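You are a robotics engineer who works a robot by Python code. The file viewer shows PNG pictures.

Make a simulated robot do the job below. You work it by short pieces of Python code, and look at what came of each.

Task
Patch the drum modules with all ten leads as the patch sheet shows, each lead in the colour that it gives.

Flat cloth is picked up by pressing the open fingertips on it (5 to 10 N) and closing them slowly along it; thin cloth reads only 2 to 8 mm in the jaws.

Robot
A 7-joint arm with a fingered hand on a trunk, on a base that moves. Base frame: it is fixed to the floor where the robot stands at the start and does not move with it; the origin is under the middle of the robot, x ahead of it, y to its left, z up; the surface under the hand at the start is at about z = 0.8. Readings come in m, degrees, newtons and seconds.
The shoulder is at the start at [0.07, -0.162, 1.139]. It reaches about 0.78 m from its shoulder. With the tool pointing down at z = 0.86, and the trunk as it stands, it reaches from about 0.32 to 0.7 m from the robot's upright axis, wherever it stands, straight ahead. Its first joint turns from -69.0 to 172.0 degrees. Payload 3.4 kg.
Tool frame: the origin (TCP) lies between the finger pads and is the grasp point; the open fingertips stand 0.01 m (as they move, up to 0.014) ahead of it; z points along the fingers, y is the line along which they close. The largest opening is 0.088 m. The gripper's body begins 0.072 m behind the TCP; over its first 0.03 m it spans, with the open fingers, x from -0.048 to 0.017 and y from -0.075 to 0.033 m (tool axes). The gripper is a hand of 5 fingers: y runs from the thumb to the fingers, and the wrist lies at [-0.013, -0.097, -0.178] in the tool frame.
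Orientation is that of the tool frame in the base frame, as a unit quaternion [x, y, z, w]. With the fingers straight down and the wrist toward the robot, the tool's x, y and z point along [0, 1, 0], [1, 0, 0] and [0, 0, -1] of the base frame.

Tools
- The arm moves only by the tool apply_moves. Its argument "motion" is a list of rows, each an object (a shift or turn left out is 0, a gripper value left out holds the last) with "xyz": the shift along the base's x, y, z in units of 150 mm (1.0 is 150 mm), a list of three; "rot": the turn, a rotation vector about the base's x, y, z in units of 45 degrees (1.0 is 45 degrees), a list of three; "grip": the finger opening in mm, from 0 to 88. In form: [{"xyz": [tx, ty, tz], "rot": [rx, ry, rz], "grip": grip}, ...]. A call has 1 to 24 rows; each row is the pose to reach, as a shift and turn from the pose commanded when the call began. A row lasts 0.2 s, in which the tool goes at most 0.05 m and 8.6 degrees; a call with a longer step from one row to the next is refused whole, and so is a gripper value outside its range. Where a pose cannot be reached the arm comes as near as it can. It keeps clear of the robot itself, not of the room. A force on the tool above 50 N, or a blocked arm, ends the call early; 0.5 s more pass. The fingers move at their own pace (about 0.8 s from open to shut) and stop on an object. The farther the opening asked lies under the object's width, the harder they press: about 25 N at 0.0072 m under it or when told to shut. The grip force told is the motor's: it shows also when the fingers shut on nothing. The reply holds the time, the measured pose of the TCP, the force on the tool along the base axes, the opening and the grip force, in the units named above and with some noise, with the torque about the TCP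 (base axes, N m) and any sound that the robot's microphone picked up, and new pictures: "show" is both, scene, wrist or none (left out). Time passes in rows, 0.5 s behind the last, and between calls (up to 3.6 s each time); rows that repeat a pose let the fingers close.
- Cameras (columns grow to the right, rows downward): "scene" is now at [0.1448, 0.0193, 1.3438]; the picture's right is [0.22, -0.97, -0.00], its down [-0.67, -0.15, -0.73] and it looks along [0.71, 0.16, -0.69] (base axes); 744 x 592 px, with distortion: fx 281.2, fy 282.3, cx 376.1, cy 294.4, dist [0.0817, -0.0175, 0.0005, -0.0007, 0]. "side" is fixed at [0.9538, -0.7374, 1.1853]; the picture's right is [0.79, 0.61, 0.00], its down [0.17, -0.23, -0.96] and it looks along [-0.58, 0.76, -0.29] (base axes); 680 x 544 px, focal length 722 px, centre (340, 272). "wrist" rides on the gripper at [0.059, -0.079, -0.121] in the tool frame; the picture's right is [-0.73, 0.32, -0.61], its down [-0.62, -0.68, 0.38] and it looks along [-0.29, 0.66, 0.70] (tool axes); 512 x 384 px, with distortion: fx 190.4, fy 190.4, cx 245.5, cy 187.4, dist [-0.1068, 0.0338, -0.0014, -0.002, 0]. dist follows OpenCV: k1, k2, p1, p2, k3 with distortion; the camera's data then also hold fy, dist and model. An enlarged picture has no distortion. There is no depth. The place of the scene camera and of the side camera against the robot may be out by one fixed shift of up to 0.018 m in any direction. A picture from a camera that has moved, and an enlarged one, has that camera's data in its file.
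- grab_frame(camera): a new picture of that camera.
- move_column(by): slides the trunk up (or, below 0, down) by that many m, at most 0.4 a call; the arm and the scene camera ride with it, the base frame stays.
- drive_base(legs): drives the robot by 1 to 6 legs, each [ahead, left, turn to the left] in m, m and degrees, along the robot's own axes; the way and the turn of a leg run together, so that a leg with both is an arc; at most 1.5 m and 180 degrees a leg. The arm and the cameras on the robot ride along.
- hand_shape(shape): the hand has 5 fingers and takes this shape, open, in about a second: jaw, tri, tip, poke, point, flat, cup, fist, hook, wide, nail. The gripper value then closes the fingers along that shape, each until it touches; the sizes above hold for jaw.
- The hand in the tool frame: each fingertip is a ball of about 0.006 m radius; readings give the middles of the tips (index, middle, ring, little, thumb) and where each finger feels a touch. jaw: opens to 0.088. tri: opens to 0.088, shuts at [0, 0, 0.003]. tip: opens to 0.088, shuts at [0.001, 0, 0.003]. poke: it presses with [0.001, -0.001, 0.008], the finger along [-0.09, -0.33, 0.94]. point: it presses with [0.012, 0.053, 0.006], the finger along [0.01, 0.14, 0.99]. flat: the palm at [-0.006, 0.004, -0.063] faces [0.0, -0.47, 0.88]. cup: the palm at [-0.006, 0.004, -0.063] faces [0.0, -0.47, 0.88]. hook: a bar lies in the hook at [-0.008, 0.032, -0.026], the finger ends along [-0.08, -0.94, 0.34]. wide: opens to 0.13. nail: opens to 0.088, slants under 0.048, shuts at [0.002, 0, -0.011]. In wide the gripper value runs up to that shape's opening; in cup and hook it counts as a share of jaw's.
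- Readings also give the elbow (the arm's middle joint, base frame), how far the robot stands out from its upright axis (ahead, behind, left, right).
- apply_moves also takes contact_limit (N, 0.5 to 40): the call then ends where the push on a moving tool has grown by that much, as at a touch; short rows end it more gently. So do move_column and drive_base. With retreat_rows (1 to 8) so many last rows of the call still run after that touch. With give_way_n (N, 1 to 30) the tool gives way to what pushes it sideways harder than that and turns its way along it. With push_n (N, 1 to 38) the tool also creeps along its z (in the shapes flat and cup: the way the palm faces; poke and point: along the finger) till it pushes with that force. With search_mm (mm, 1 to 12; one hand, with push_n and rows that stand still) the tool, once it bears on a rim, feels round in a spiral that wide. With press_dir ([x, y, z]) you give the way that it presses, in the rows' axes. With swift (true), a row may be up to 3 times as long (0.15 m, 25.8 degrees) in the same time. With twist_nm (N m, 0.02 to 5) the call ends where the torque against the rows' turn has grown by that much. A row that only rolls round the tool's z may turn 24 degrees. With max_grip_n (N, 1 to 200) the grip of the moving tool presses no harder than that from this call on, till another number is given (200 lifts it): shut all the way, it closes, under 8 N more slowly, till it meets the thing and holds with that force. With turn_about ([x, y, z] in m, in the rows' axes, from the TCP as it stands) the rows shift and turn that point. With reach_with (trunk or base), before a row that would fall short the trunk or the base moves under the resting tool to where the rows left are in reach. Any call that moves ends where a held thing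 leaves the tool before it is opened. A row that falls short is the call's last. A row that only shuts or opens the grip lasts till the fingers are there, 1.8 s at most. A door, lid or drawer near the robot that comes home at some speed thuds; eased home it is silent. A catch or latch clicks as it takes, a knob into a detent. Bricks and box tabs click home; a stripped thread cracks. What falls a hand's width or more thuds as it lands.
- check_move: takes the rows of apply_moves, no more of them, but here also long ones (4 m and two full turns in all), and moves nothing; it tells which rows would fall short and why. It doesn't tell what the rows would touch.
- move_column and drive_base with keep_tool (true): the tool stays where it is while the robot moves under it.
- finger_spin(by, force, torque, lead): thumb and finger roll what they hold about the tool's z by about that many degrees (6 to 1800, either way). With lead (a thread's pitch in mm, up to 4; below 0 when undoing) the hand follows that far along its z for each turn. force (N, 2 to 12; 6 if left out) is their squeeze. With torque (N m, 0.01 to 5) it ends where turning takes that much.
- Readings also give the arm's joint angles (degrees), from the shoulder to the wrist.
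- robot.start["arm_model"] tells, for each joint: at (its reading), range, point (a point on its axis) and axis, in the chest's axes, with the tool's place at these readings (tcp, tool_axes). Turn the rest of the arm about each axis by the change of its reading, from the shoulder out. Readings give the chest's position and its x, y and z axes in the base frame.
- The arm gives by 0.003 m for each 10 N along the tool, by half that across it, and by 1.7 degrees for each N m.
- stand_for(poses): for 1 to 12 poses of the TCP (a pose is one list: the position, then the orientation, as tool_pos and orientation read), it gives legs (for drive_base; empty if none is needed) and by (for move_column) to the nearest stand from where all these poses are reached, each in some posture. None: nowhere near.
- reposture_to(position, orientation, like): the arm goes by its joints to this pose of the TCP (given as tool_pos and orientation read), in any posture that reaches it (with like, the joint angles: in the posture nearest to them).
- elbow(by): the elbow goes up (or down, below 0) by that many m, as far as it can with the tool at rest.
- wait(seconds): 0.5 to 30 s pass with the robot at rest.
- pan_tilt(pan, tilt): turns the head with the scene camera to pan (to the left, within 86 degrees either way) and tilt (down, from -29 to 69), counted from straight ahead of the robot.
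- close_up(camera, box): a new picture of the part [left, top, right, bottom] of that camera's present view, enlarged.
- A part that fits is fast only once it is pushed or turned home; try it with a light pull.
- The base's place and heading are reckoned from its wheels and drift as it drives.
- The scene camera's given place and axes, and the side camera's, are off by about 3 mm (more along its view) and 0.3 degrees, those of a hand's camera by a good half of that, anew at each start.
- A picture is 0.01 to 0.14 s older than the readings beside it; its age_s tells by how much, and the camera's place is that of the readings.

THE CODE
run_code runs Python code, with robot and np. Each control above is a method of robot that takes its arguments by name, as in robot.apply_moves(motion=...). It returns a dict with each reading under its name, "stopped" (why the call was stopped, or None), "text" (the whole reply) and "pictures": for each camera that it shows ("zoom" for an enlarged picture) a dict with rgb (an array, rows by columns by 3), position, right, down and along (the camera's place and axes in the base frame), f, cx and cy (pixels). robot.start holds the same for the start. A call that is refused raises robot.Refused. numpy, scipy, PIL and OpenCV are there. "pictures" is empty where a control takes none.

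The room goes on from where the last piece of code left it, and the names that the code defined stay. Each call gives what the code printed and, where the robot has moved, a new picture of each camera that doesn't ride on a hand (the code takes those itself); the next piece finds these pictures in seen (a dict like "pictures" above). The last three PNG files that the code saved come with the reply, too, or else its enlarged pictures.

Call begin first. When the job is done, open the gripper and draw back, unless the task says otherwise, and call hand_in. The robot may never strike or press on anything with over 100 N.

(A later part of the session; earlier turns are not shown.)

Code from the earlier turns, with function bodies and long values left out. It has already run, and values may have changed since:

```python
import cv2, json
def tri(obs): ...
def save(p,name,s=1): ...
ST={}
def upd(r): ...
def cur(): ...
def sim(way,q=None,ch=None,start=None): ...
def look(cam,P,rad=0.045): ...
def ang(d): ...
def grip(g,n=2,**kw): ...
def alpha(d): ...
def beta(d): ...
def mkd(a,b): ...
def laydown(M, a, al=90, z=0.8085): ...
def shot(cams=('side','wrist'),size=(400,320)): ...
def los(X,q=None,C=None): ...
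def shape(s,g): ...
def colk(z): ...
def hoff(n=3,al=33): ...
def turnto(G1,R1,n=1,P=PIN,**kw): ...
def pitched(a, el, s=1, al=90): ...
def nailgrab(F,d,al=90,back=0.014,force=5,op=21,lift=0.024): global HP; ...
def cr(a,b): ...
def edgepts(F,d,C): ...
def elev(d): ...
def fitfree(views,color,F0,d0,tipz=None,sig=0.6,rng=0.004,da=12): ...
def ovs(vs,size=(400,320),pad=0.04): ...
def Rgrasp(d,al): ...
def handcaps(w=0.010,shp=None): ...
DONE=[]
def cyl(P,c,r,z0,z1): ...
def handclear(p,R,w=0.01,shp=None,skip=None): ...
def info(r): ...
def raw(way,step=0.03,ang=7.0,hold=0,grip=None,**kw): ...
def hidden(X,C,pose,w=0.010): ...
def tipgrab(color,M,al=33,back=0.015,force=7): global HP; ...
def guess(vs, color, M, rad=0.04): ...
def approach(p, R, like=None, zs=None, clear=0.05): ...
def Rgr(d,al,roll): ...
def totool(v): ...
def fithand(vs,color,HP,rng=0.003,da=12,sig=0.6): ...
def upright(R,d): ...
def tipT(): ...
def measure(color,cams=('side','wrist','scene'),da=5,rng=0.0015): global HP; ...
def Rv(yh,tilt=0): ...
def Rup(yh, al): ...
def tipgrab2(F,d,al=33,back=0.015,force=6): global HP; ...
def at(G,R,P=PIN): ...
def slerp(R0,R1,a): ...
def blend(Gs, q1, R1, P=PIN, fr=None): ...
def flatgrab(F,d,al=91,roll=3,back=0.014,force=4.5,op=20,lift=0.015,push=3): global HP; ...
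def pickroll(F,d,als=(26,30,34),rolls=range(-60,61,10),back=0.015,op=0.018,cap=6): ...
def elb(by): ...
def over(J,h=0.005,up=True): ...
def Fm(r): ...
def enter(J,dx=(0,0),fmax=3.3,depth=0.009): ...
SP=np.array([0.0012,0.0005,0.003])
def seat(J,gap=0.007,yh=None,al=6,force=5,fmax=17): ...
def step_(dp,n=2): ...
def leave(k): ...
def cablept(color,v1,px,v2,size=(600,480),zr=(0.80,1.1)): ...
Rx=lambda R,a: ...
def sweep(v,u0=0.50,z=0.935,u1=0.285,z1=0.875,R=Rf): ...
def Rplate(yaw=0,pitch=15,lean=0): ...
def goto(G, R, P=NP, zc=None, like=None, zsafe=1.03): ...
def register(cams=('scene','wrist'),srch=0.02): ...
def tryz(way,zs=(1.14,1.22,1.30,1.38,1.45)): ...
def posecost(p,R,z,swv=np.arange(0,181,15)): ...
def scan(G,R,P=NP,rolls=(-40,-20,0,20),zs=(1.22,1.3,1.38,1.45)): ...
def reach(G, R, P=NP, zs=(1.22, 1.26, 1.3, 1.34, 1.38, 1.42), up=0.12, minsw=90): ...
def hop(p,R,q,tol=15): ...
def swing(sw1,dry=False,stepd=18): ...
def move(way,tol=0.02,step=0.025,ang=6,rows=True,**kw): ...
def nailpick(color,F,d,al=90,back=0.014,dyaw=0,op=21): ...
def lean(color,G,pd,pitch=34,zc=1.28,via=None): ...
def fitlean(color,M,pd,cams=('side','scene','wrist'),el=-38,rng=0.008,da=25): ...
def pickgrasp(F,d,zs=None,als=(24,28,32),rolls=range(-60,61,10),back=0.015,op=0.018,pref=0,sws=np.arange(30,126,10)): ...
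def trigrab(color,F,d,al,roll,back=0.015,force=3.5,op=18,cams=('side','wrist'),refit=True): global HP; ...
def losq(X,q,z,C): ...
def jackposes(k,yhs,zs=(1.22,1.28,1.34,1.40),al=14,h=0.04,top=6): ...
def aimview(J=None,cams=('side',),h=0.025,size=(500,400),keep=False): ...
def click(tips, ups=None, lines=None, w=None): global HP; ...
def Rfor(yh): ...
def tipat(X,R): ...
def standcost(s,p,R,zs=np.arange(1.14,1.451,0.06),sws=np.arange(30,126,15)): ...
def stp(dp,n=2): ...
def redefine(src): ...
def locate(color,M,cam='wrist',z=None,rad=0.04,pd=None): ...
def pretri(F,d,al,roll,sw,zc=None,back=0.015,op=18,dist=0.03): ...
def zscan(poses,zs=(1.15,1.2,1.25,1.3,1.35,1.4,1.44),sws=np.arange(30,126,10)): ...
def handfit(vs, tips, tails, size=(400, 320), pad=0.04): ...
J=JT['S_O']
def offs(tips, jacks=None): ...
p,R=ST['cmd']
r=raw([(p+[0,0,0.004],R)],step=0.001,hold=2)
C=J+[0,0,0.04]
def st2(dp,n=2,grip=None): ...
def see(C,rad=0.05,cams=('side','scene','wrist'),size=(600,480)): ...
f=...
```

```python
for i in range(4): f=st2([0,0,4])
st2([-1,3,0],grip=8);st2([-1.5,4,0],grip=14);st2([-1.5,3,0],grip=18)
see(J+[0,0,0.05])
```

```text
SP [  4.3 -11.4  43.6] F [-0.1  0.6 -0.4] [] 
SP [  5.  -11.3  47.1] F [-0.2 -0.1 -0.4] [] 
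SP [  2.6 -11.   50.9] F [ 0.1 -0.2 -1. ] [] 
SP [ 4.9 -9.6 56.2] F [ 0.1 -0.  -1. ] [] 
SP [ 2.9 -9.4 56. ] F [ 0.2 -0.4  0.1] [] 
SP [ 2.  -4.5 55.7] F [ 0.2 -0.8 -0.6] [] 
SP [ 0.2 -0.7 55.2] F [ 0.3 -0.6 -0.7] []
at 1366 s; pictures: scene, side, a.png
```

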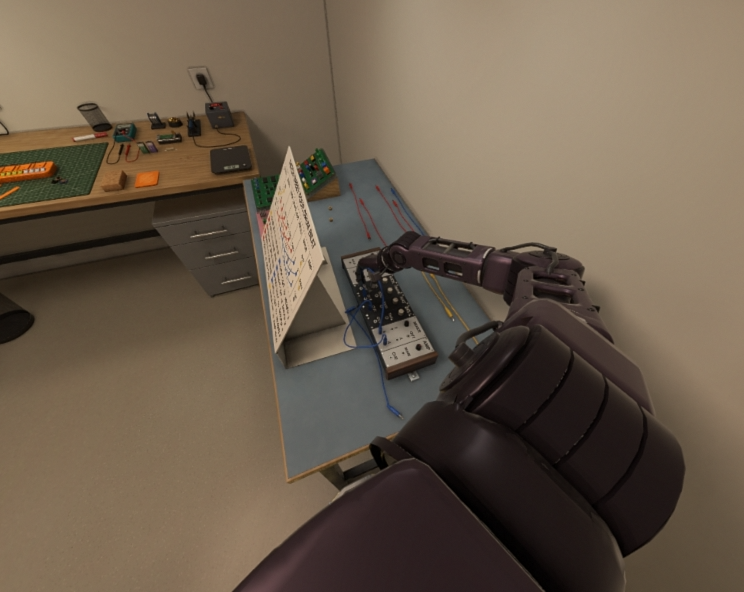

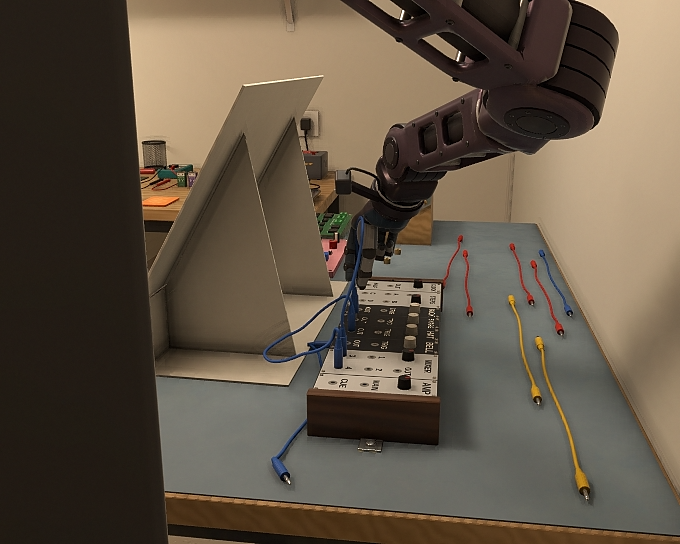

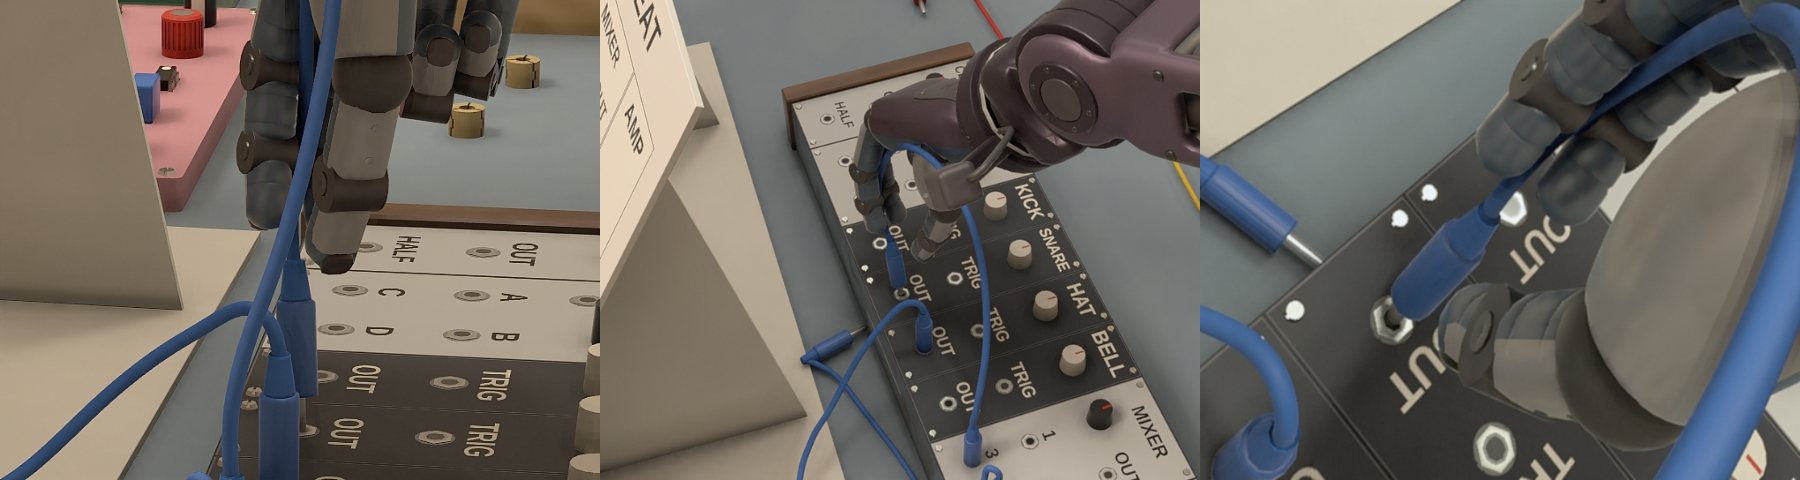

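```python
st2([4,-12,3])
r=upd(robot.hand_shape(shape='tip'));info(r)
see(J+[0,0,0.06],0.07)
```

```text
SP [  4.2 -13.2  58.8] F [0.  0.4 0.1] [] 
w 0.0748 g 0.1 F [-0.1 -0.3  0.8] tips [[1.2, 48.9, 2.0], [-0.1, -48.5, 0.7]] touch [None, None]
at 1370 s; pictures: scene, side, a.png
```

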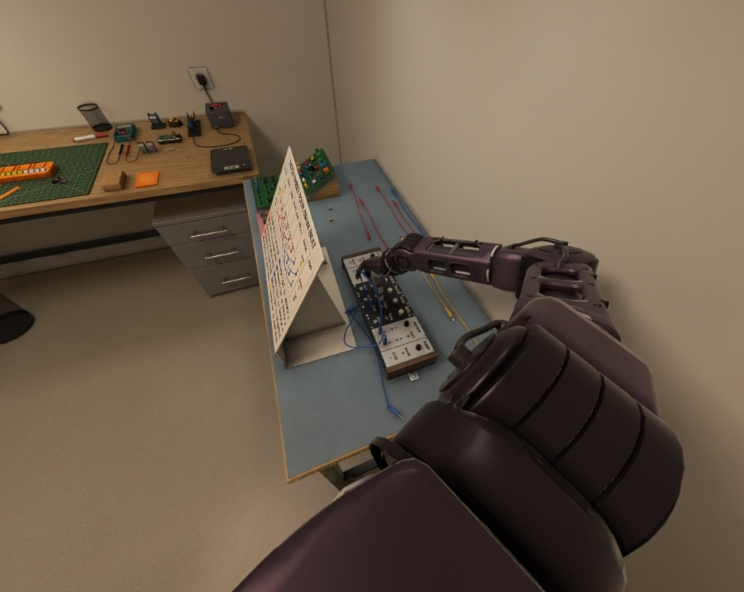

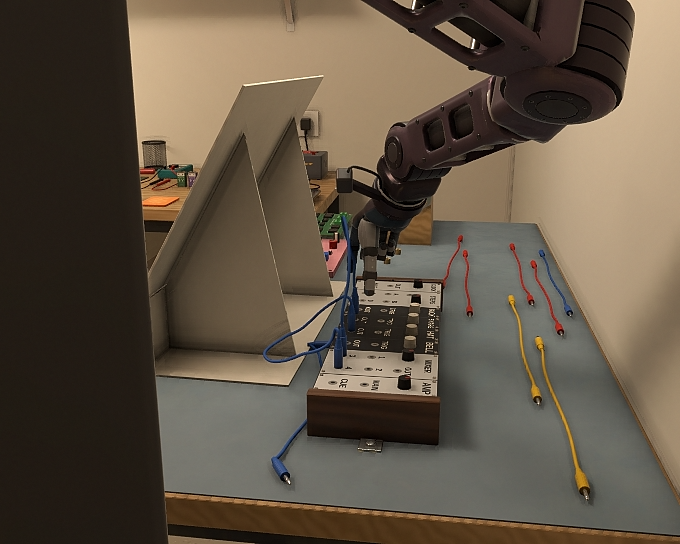

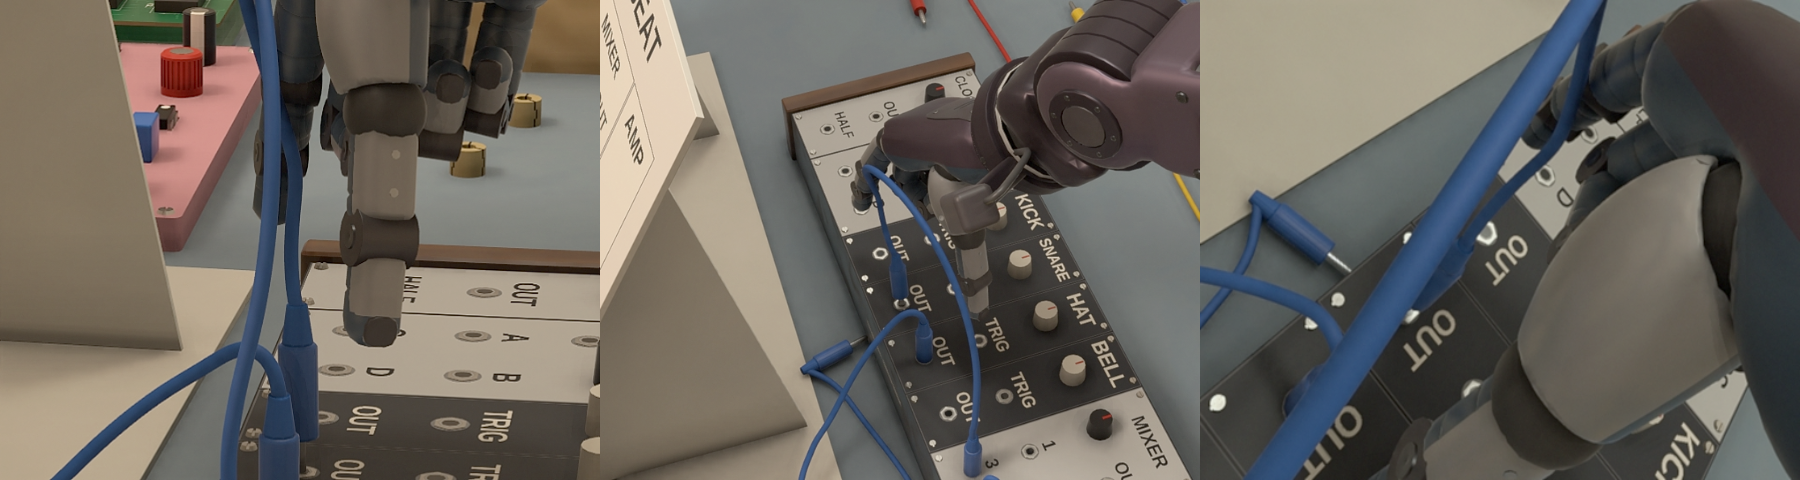

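```python
def seat2(J,gap=0.009,yh=None,al=10,force=10,fmax=19,P=np.array([0.001,0,0.003]),op=16,up=0.0065,go_=True):
    p,R=ST['cmd'];yh=ang(R[:,1]) if yh is None else yh;R=Rup(yh,al)
    G=J+[0,0,gap+0.024+up]
    r=raw([(G-R@P,R)],step=0.003,ang=2.5,hold=2,grip=op,contact_limit=4);info(r)
    r=grip(0,8,max_grip_n=force);info(r);p,R=ST['cmd'];snap=False
    if not go_: return
    for i in range(14):
        p=p-[0,0,0.0018];r=raw([(p,R)],step=0.0009,hold=2);f=Fm(r);pm,Rm=cur();h=(pm+Rm@P-J)[2]
        print('h %.1f w %.1f F'%(h*1e3,r['grip_width']*1e3),f.round(1),r.get('heard') or '',end=' | ')
        if r.get('heard'): snap=True
        if snap and f[2]>6 or f[2]>fmax or h<0.0235: break
        t=[x for x in (r.get('touch') or []) if x is not None]
        if len(t)<2: print('lost touch');break
    print();info(r);return snap
p,R=ST['cmd'];r=raw([(J+[0,0,0.058]-R@SP,R)],step=0.004,hold=3,grip=16);info(r)
seat2(J,0.009,yh=110,go_=False)
see(J+[0,0,0.035],0.035)
```

```text
w 0.0178 g 0.0 F [-0.5  0.5 -0.1] tips [[1.7, 10.9, 3.4], [1.0, -13.7, 1.0]] touch [None, None]  
w 0.0139 g 0.1 F [0.7 1.  0.6] tips [[-0.1, 13.9, 3.0], [-0.3, -15.1, 2.8]] touch [None, None]  
w 0.0000 g 4.3 F [ 0.4  0.9 -0.4] tips [[0.1, 2.9, 2.7], [0.8, -7.5, 2.3]] touch [[5.0, -0.2, 4.8], None]
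at 1378 s; pictures: scene, side, a.png
```

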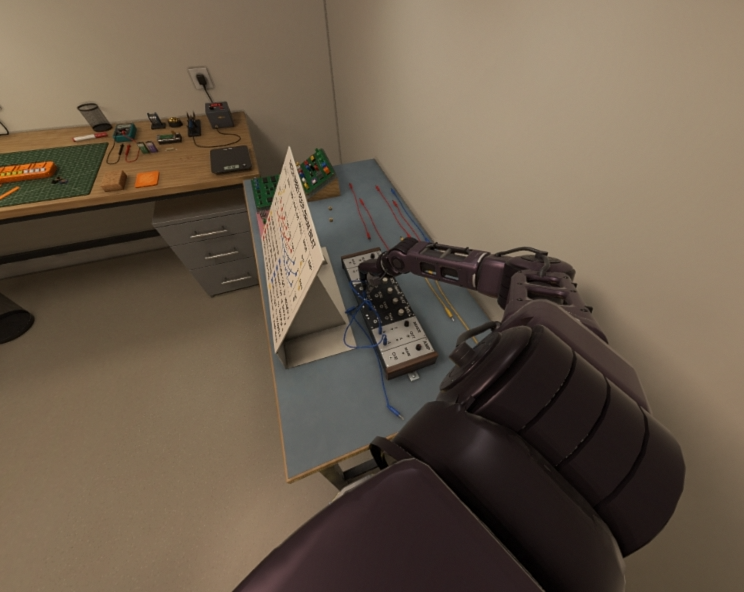

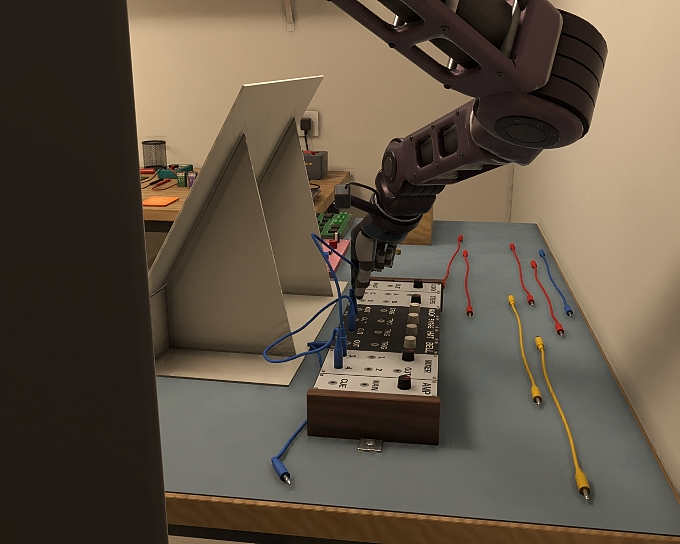

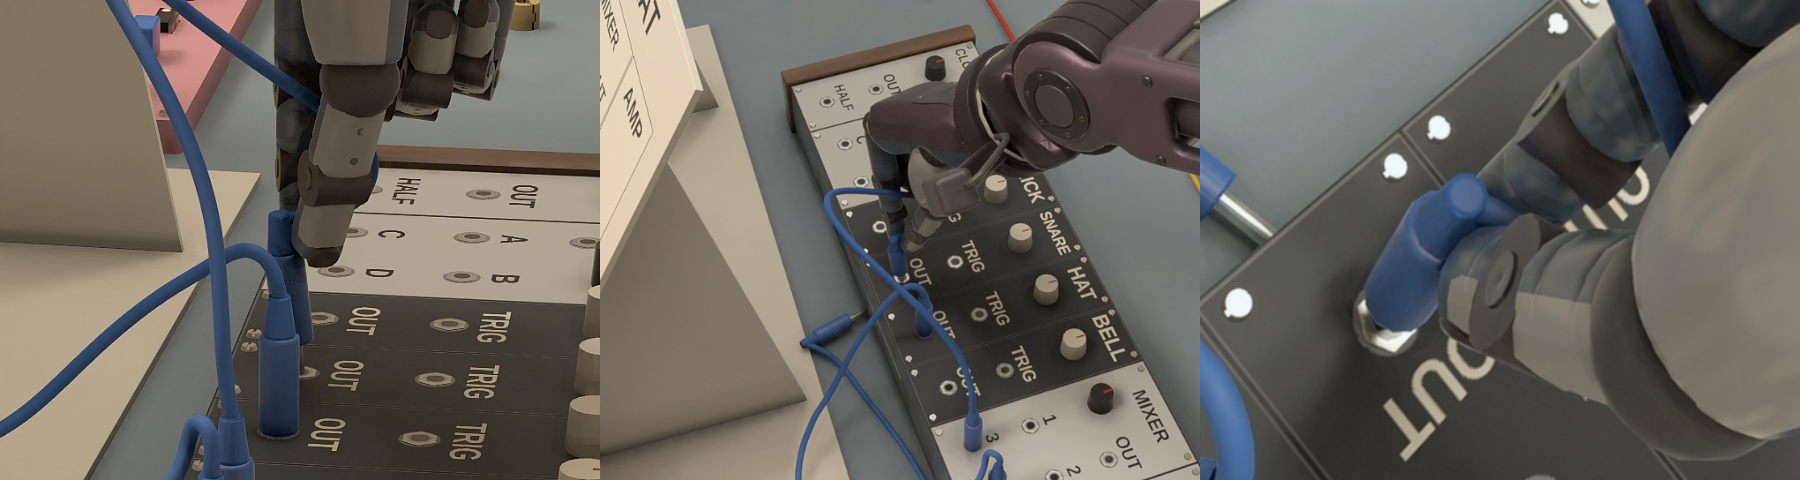

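```python
r=grip(24,4);info(r)
p,R=ST['cmd'];r=raw([(p+[0.004,0,0.022],R)],step=0.004,hold=1,contact_limit=3);info(r)
r=upd(robot.hand_shape(shape='tri'));r=grip(26,5);info(r)
see(J+[0,0,0.035],0.04)
```

```text
w 0.0257 g 0.0 F [-0.2  0.4 -0.1] tips [[-0.7, 18.4, 2.8], [0.1, -19.1, 1.3]] touch [None, None]  
w 0.0257 g 0.0 F [-0.   0.9  0.1] tips [[-0.7, 18.4, 2.8], [0.1, -19.1, 1.3]] touch [None, None]  
w 0.0157 g 0.9 F [-0.   0.4  0.2] tips [[7.3, 11.1, 2.8], [-7.4, 11.9, 2.0], [-0.5, -12.2, 1.9]] touch [None, None, None]
at 1384 s; pictures: scene, side, a.png
```

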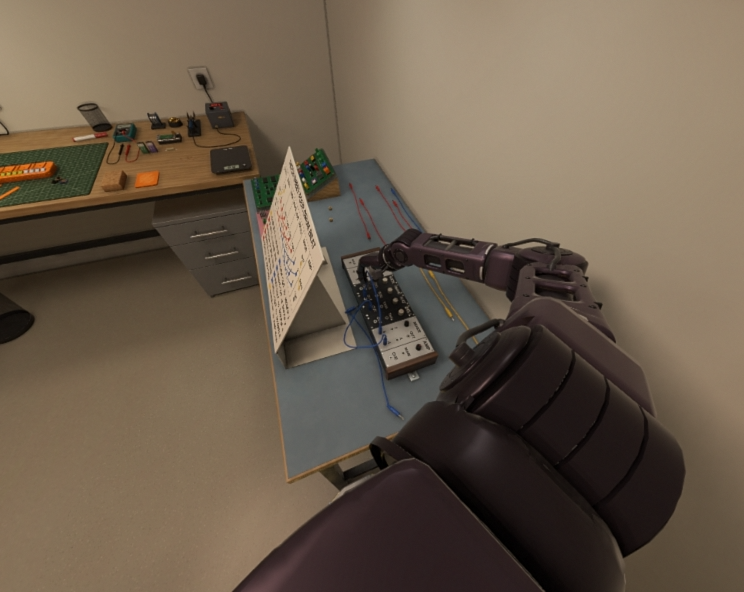

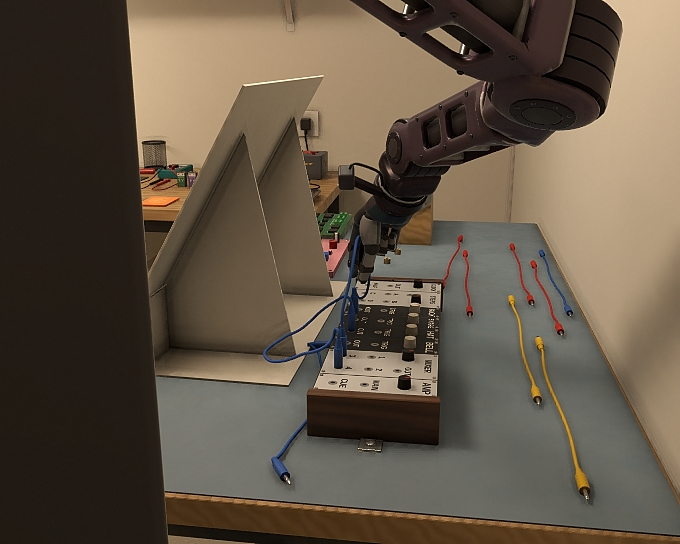

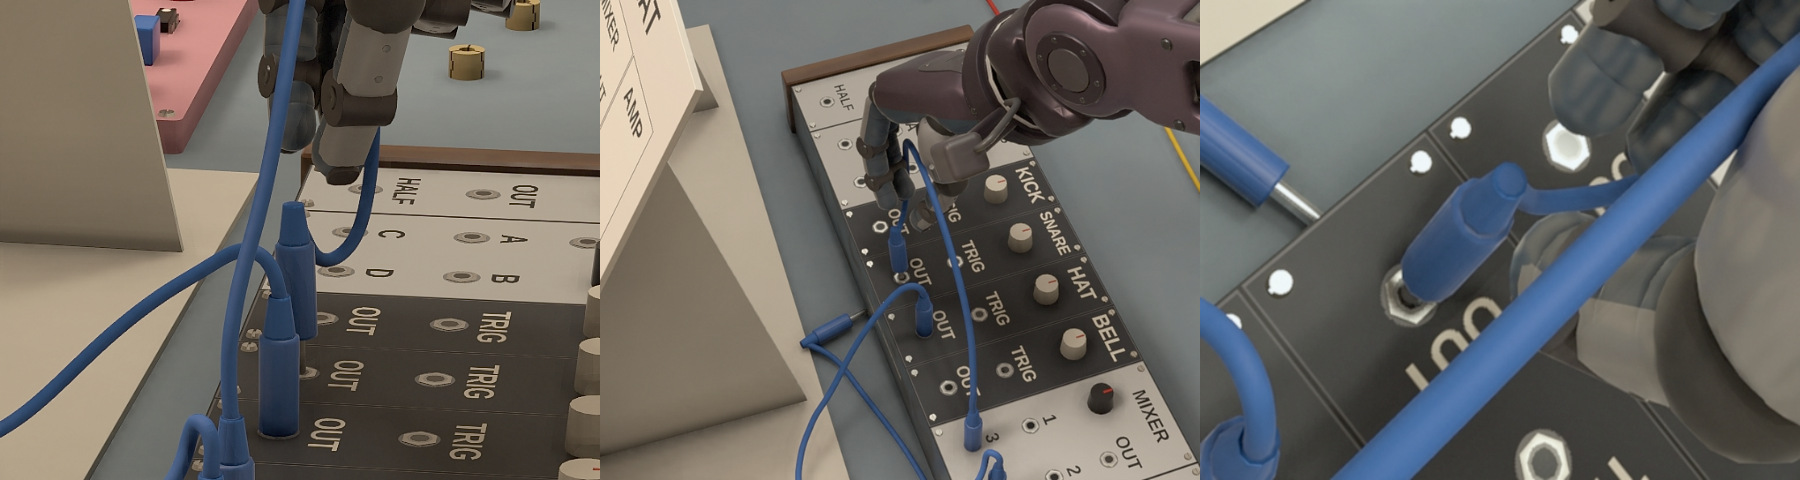

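```python
def pt(pxs,size=(600,480)):
    obs=[(v,np.array([q[0]%size[0],q[1]],float)*[v['rgb'].shape[1]/size[0],v['rgb'].shape[0]/size[1]]) for v,q in zip(ST['vs'],pxs) if q is not None]
    X,res=tri(obs);return X,np.round(np.array(res)*1e3,1)
X,res=pt([(293,205),(897,231),(1507,180)]);print((X-J)*1e3,res)
X2,res=pt([(307,373),(902,278),(1410,297)]);print((X2-J)*1e3,res)
```

```text
[-2.8226  0.239  43.941 ] [0.9 1.4 2.3]
[-0.0355 -0.531  -0.2688] [2.  0.2 2.2]
at 1384 s; pictures: none, as the robot has not moved
```

```python
p,R=ST['cmd'];r=raw([(p+[0.01,0.004,0.025],R),(p+[0.055,0.02,0.035],R)],step=0.006,hold=2,contact_limit=3,grip=30);info(r)
see(J+[0.01,0,0.06],0.07)
```

```text
w 0.0308 g 0.0 F [-0.4 -0.2 -0.3] tips [[7.6, 20.6, 3.6], [-6.9, 20.9, 2.9], [0.2, -21.5, 2.1]] touch [None, None, None]
at 1388 s; pictures: scene, side, a.png
```

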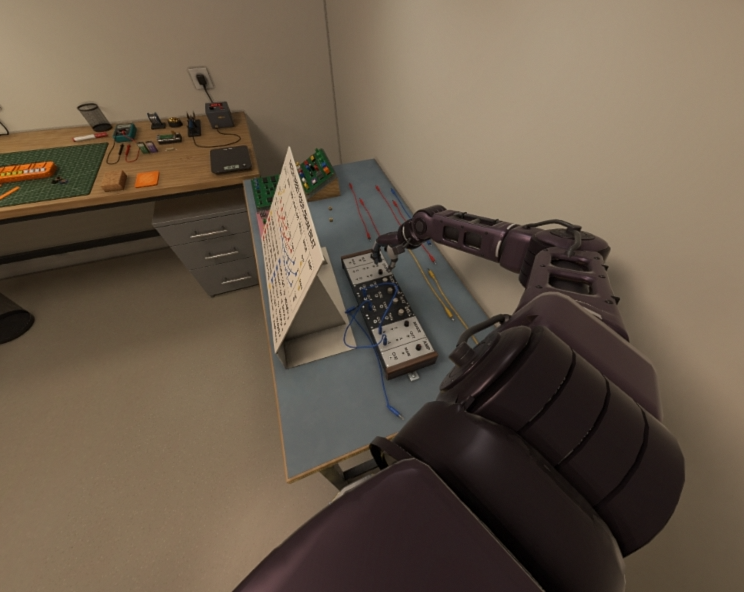

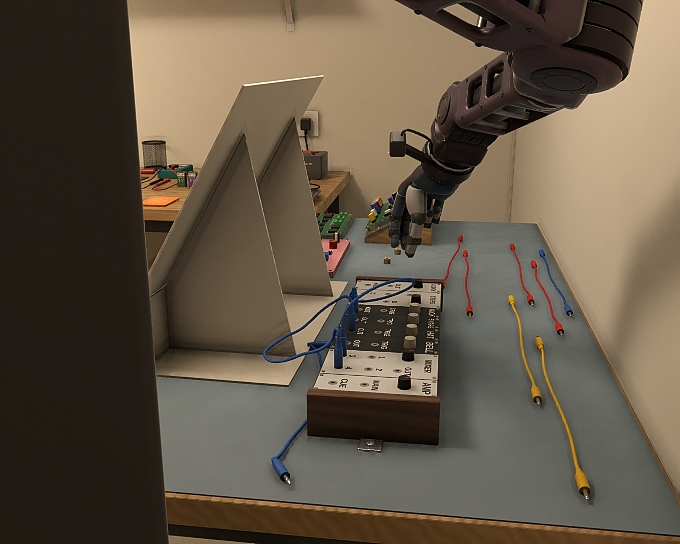

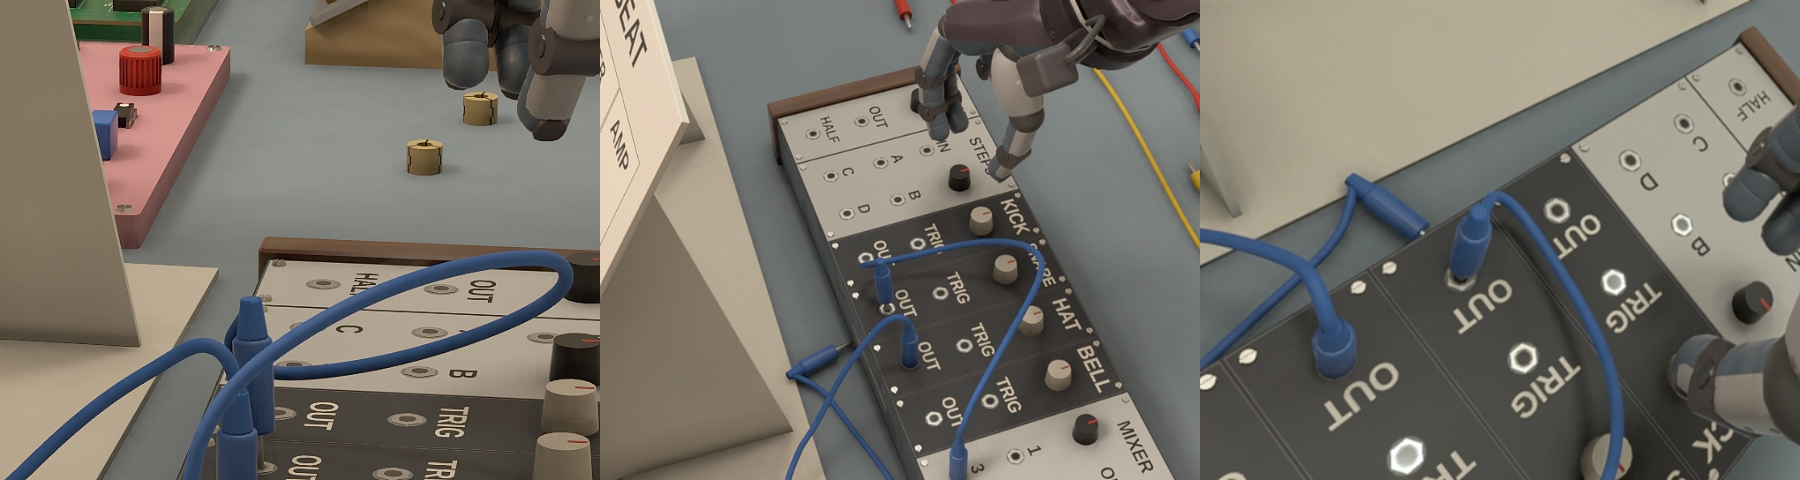

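```python
X,res=pt([(251,298),(881,260),(1478,206)]);print((X-J)*1e3,res)
PK=np.array([0.001,-0.001,0.008]);PD=np.array([-0.09,-0.33,0.94]);PD/=np.linalg.norm(PD)
r=upd(robot.hand_shape(shape='poke'));print(r['text'][:900])
Rp=upright(Rup(100,0),PD)
way=[at(X+[0.01,0.005,0.05],Rp,PK),at(X+[0,0,0.008],Rp,PK)];print(sim(way))
r=move(way,step=0.01);r=raw([ST['cmd']],hold=2)
see(J+[0,0,0.04],0.03)
```

```text
[-3.2396  1.3498 45.0007] [1.7 1.3 2.7]
clock: 1389.9
tool_pos: [0.4373, 0.0419, 0.9438]
orientation: [-0.434, 0.897, -0.039, -0.078]
force: [0.3, 0.2, 1.0]
wrist_torque: [-0.02, 0.0, 0.0]
grip_width: 0.0001
grasp_force: 0.0
shape: poke
fingertips: [[0.0012, 0.0052, 0.0036], [-0.0078, -0.0031, -0.0353], [-0.0217, -0.0061, -0.0411], [-0.0318, -0.007, -0.045], [0.0091, 0.0012, -0.0317]]
joint angles: [13.6, 70.2, -28.0, 77.2, 85.2, -36.4, -2.2]
elbow: [0.7195, -0.1536, 1.2021]
trunk travel left (down, up): [-0.796, 0.144]
robot x, y, heading: [0.5721, -0.597, 146.1]
stands out: [0.505, 0.261, 0.261, 0.541]
chest position: [0.5753, -0.5935, 1.3091]
chest axes: [[-0.8321, 0.5546, -0.0002], [-0.5546, -0.8321, 0.0026], [0.0013, 0.0023, 1.0]]
head pan, tilt: [-44.9, 52.1]
{'q': array([ -8.,  51.,  -9.,  95.,  12., -29.,  51.]), 'arm': 0.067, 'hand': 0.094, 'marg': 43, 'err': 0.0, 'jump': 22, 'sw': 72}
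t=1392 tcp [ 0.3636 -0.2167  0.9099] F [ 0.1  0.5 -0.2] w 0.0001 g 0.0 elb [ 0.542 -0.578  1.118] q [-8, 52, -11, 96, 11, -29, 54]
at 1393 s; pictures: scene, side, a.png
```

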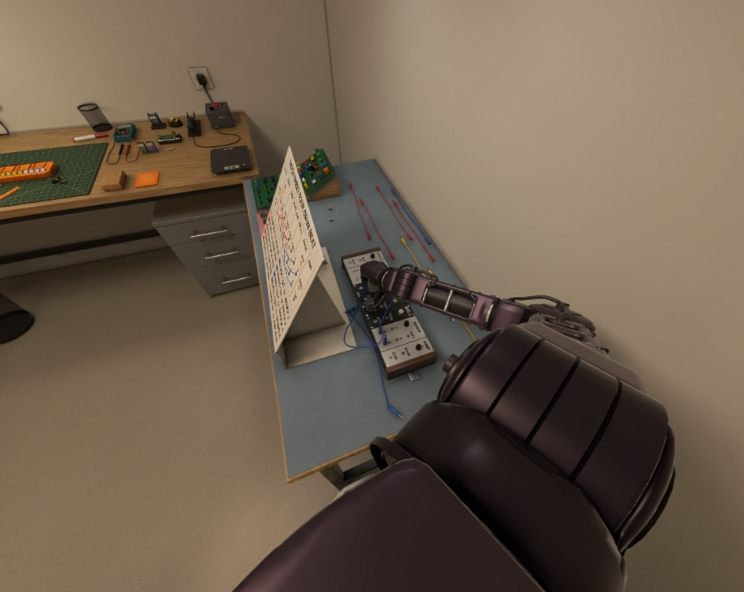

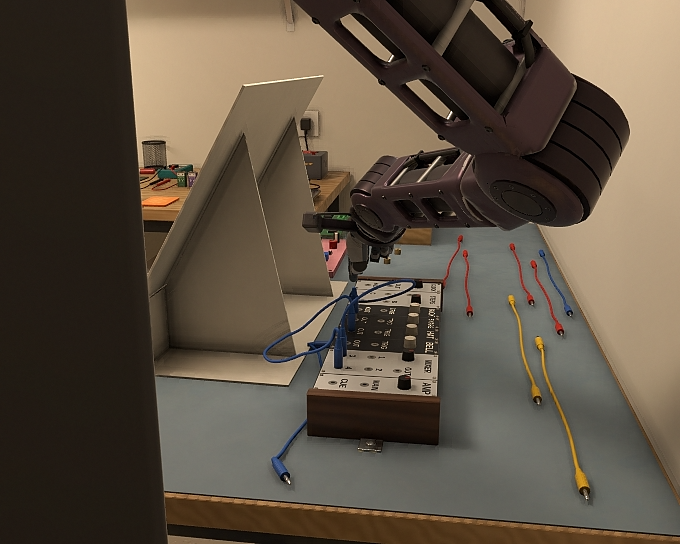

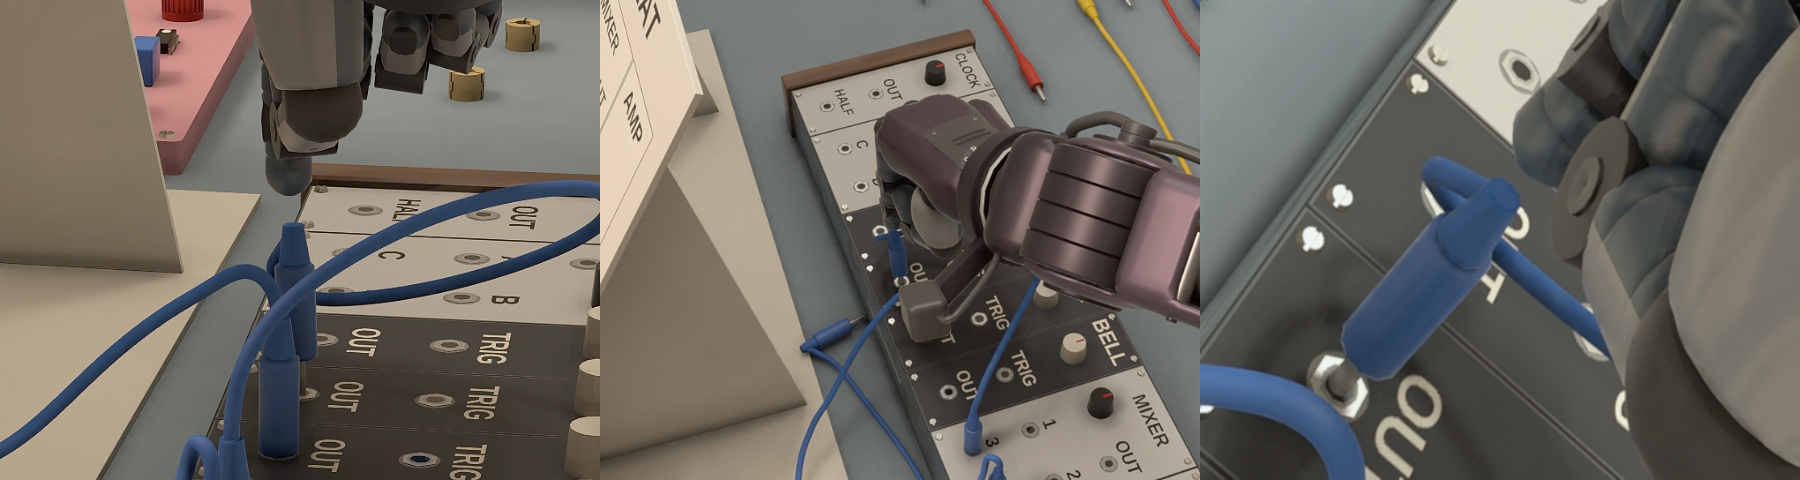

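```python
X,res=pt([(294,226),None,(1501,196)]);print('top',(X-J)*1e3,res)
Xf,res=pt([(288,173),None,(1553,135)]);print('finger seen',(Xf-J)*1e3,res)
Xj,res=pt([(306,393),None,(1338,385)]);print('jack seen',(Xj-J)*1e3,res)
p,R=cur();ft=np.array(ST['r']['fingertips'][0]);print(ft,(p+R@ft-J)*1e3)
```

```text
top [-2.5374  3.0067 42.4619] [0.6 0.6]
finger seen [-3.8532  1.0575 56.7289] [0.6 0.6]
jack seen [ 0.4512  0.9663 -0.9292] [1.2 1.2]
[0.0016 0.0006 0.0016] [-3.5079 -1.1003 60.3179]
at 1393 s; pictures: none, as the robot has not moved
```

```python
def st3(dp,n=2):
    p,R=ST['cmd'];r=raw([(p+np.array(dp)/1e3,R)],step=0.0012,hold=n);pm,Rm=cur();ft=np.array(r['fingertips'][0]);t=(r.get('touch') or [None])[0]
    print('ft',((pm+Rm@ft-J)*1e3).round(1),'F',Fm(r).round(1),None if t is None else (Rm@(np.array(t)-ft)*1e3).round(1),r.get('heard') or '');return Fm(r)
st3([1,2.2,-7])
for i in range(6):
    f=st3([0,0,-1.3])
    if f[2]>1.8: break
see(J+[0,0,0.035],0.03,cams=('side','wrist'))
```

```text
ft [-3.3  3.6 53.3] F [-0.5  0.4 -0.3] None 
ft [-3.1  1.5 52.2] F [ 0.1 -0.   0.3] None 
ft [-2.3 -0.8 49.5] F [-0.3  0.2  1.1] [-0.8  0.1 -5.3] 
ft [-3.3  2.3 48.9] F [-0.2  0.6  2.4] [ 0.   1.2 -4.9]
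at 1398 s; pictures: scene, side, a.png
```

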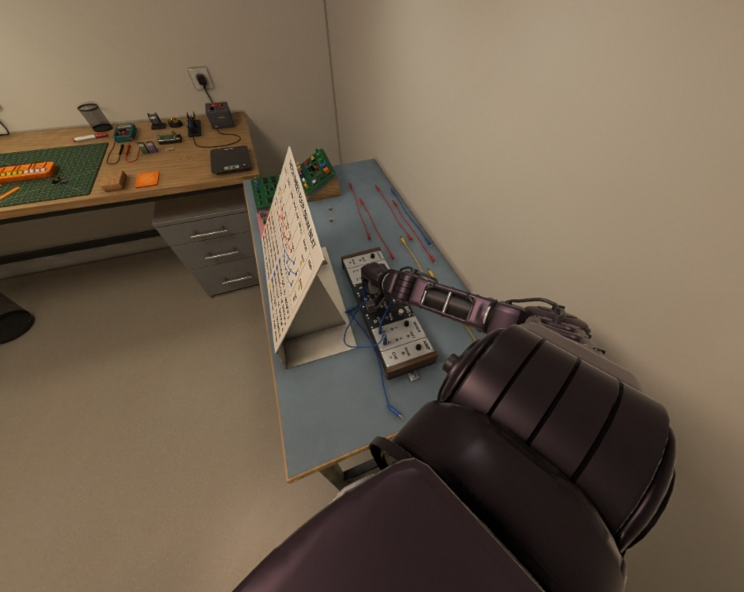

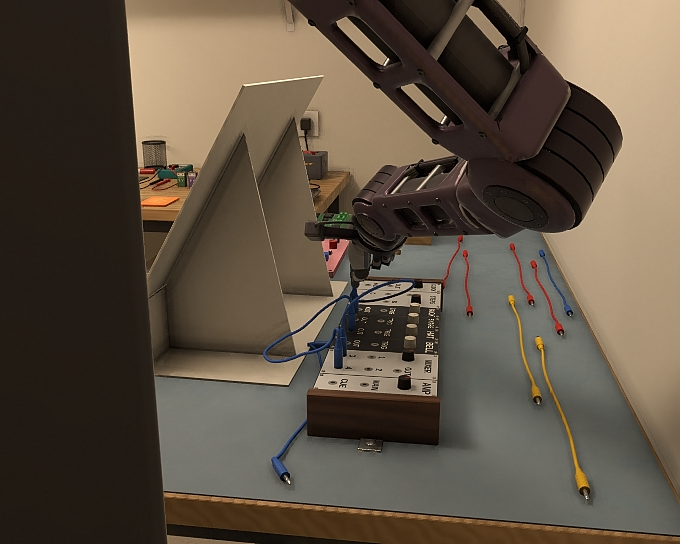

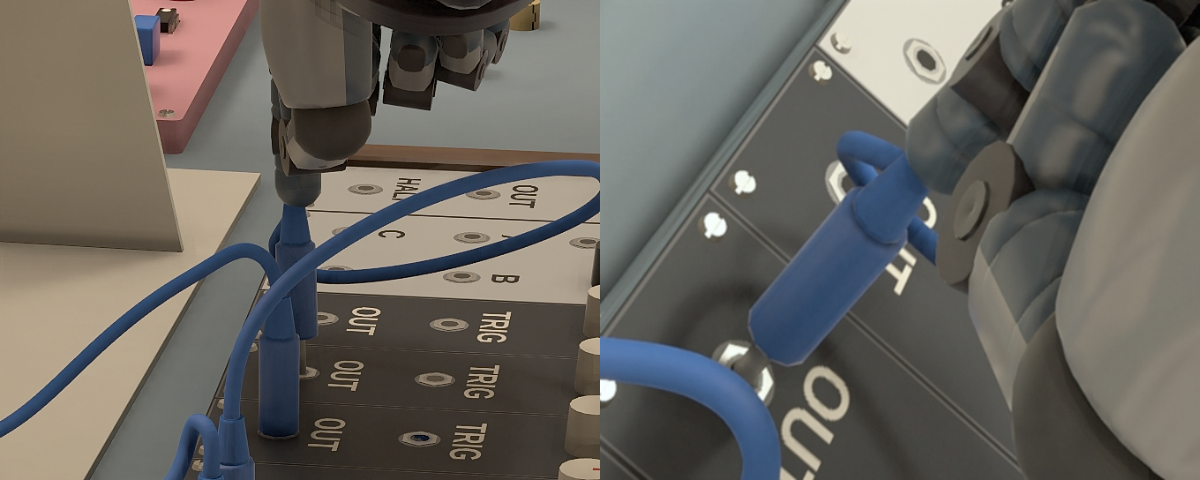

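```python
st3([2.3,-1.3,-0.5])
for i in range(14):
    f=st3([0,0,-1.5])
    if ST['r'].get('heard') or f[2]>18 or not ST['r'].get('touch') or np.hypot(f[0],f[1])>3.5: break
see(J+[0,0,0.035],0.03,cams=('side','wrist'))
```

```text
ft [ 0.4 -1.2 47.6] F [0.  0.3 3. ] [-0.3  0.8 -4.3] 
ft [-1.2  0.4 45.9] F [-0.2  0.7  2.5] [-1.   1.  -4.1] 
ft [-0.3  1.2 46.3] F [ 0.1 -0.3  2.7] [-0.3 -0.8 -5.2] 
ft [ 0.2 -2.1 43.5] F [0.2 0.6 4.7] [-0.2  0.6 -4.2] 
ft [-0.2 -2.1 44.1] F [0.2 1.7 3.9] [ 0.8 -0.8 -4.3] 
ft [ 0.3 -3.3 44. ] F [-0.   1.4  8.5] [-0.2 -0.9 -2.8] 
ft [-0.5 -3.2 44.4] F [ 0.1  1.  10. ] [ 1.1  1.2 -5.2] 
ft [-0.3 -3.2 43.5] F [0.6 1.4 9.7] [ 1.4  0.2 -4.1] 
ft [-0.5 -3.2 40.3] F [-0.1  1.2  8.9] [ 1.2  0.5 -4.6] snap
at 1409 s; pictures: scene, side, a.png
```

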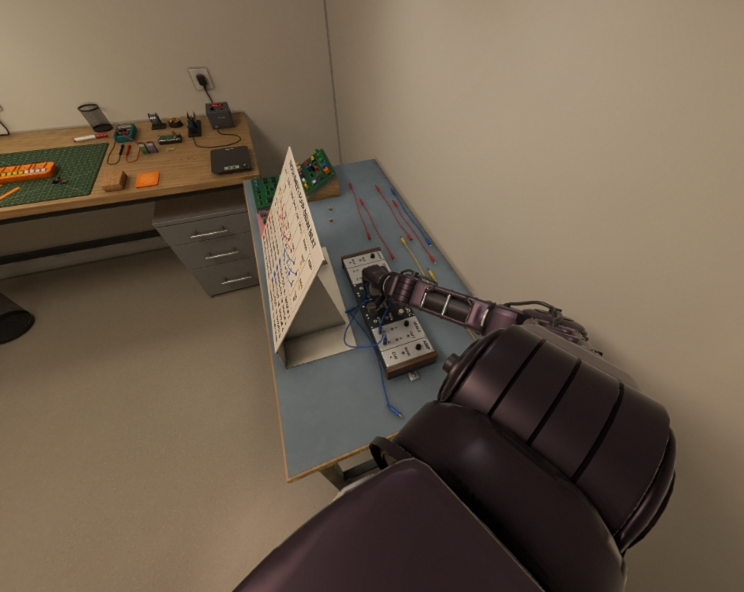

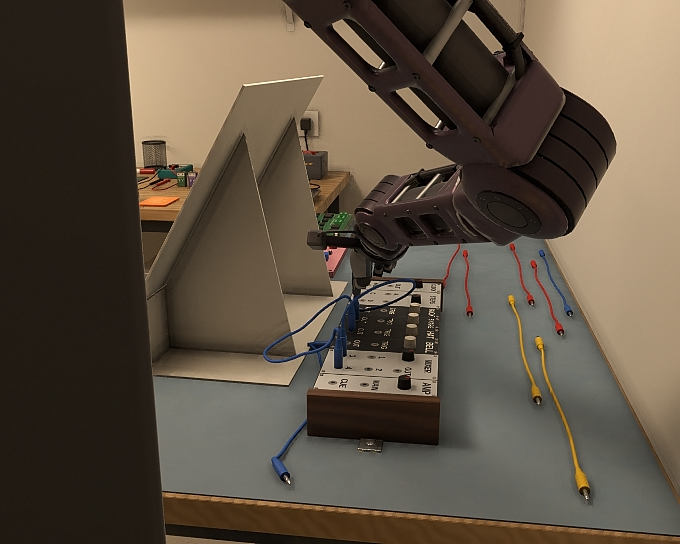

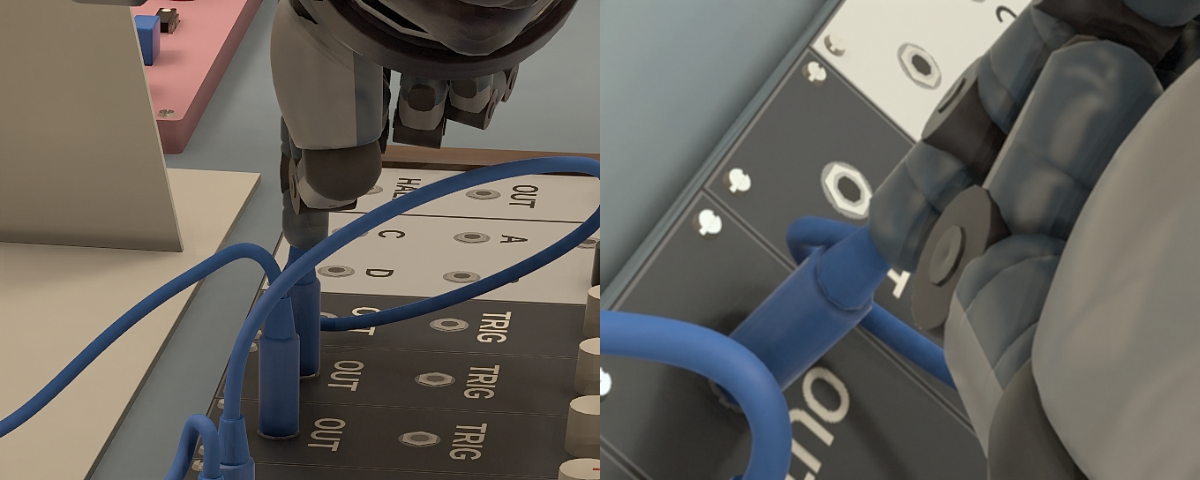

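```python
st3([0,0,-1.0])
p,R=ST['cmd'];r=raw([(p+[0,0,0.03],R),(p+[0.03,0.03,0.09],R)],step=0.008,hold=2,contact_limit=4);info(r);DONE.append('S_O')
see([0.39,-0.26,0.88],0.12)
```

```text
ft [-0.9 -4.3 39.2] F [0.6 2.7 8.1] [-0.8  1.  -4.6] 
w 0.0001 g 0.1 F [ 0.3 -0.1  0.7] tips [[2.1, 0.0, 3.0], [5.0, -3.3, -33.9]] touch [None, None]
at 1415 s; pictures: scene, side, a.png
```

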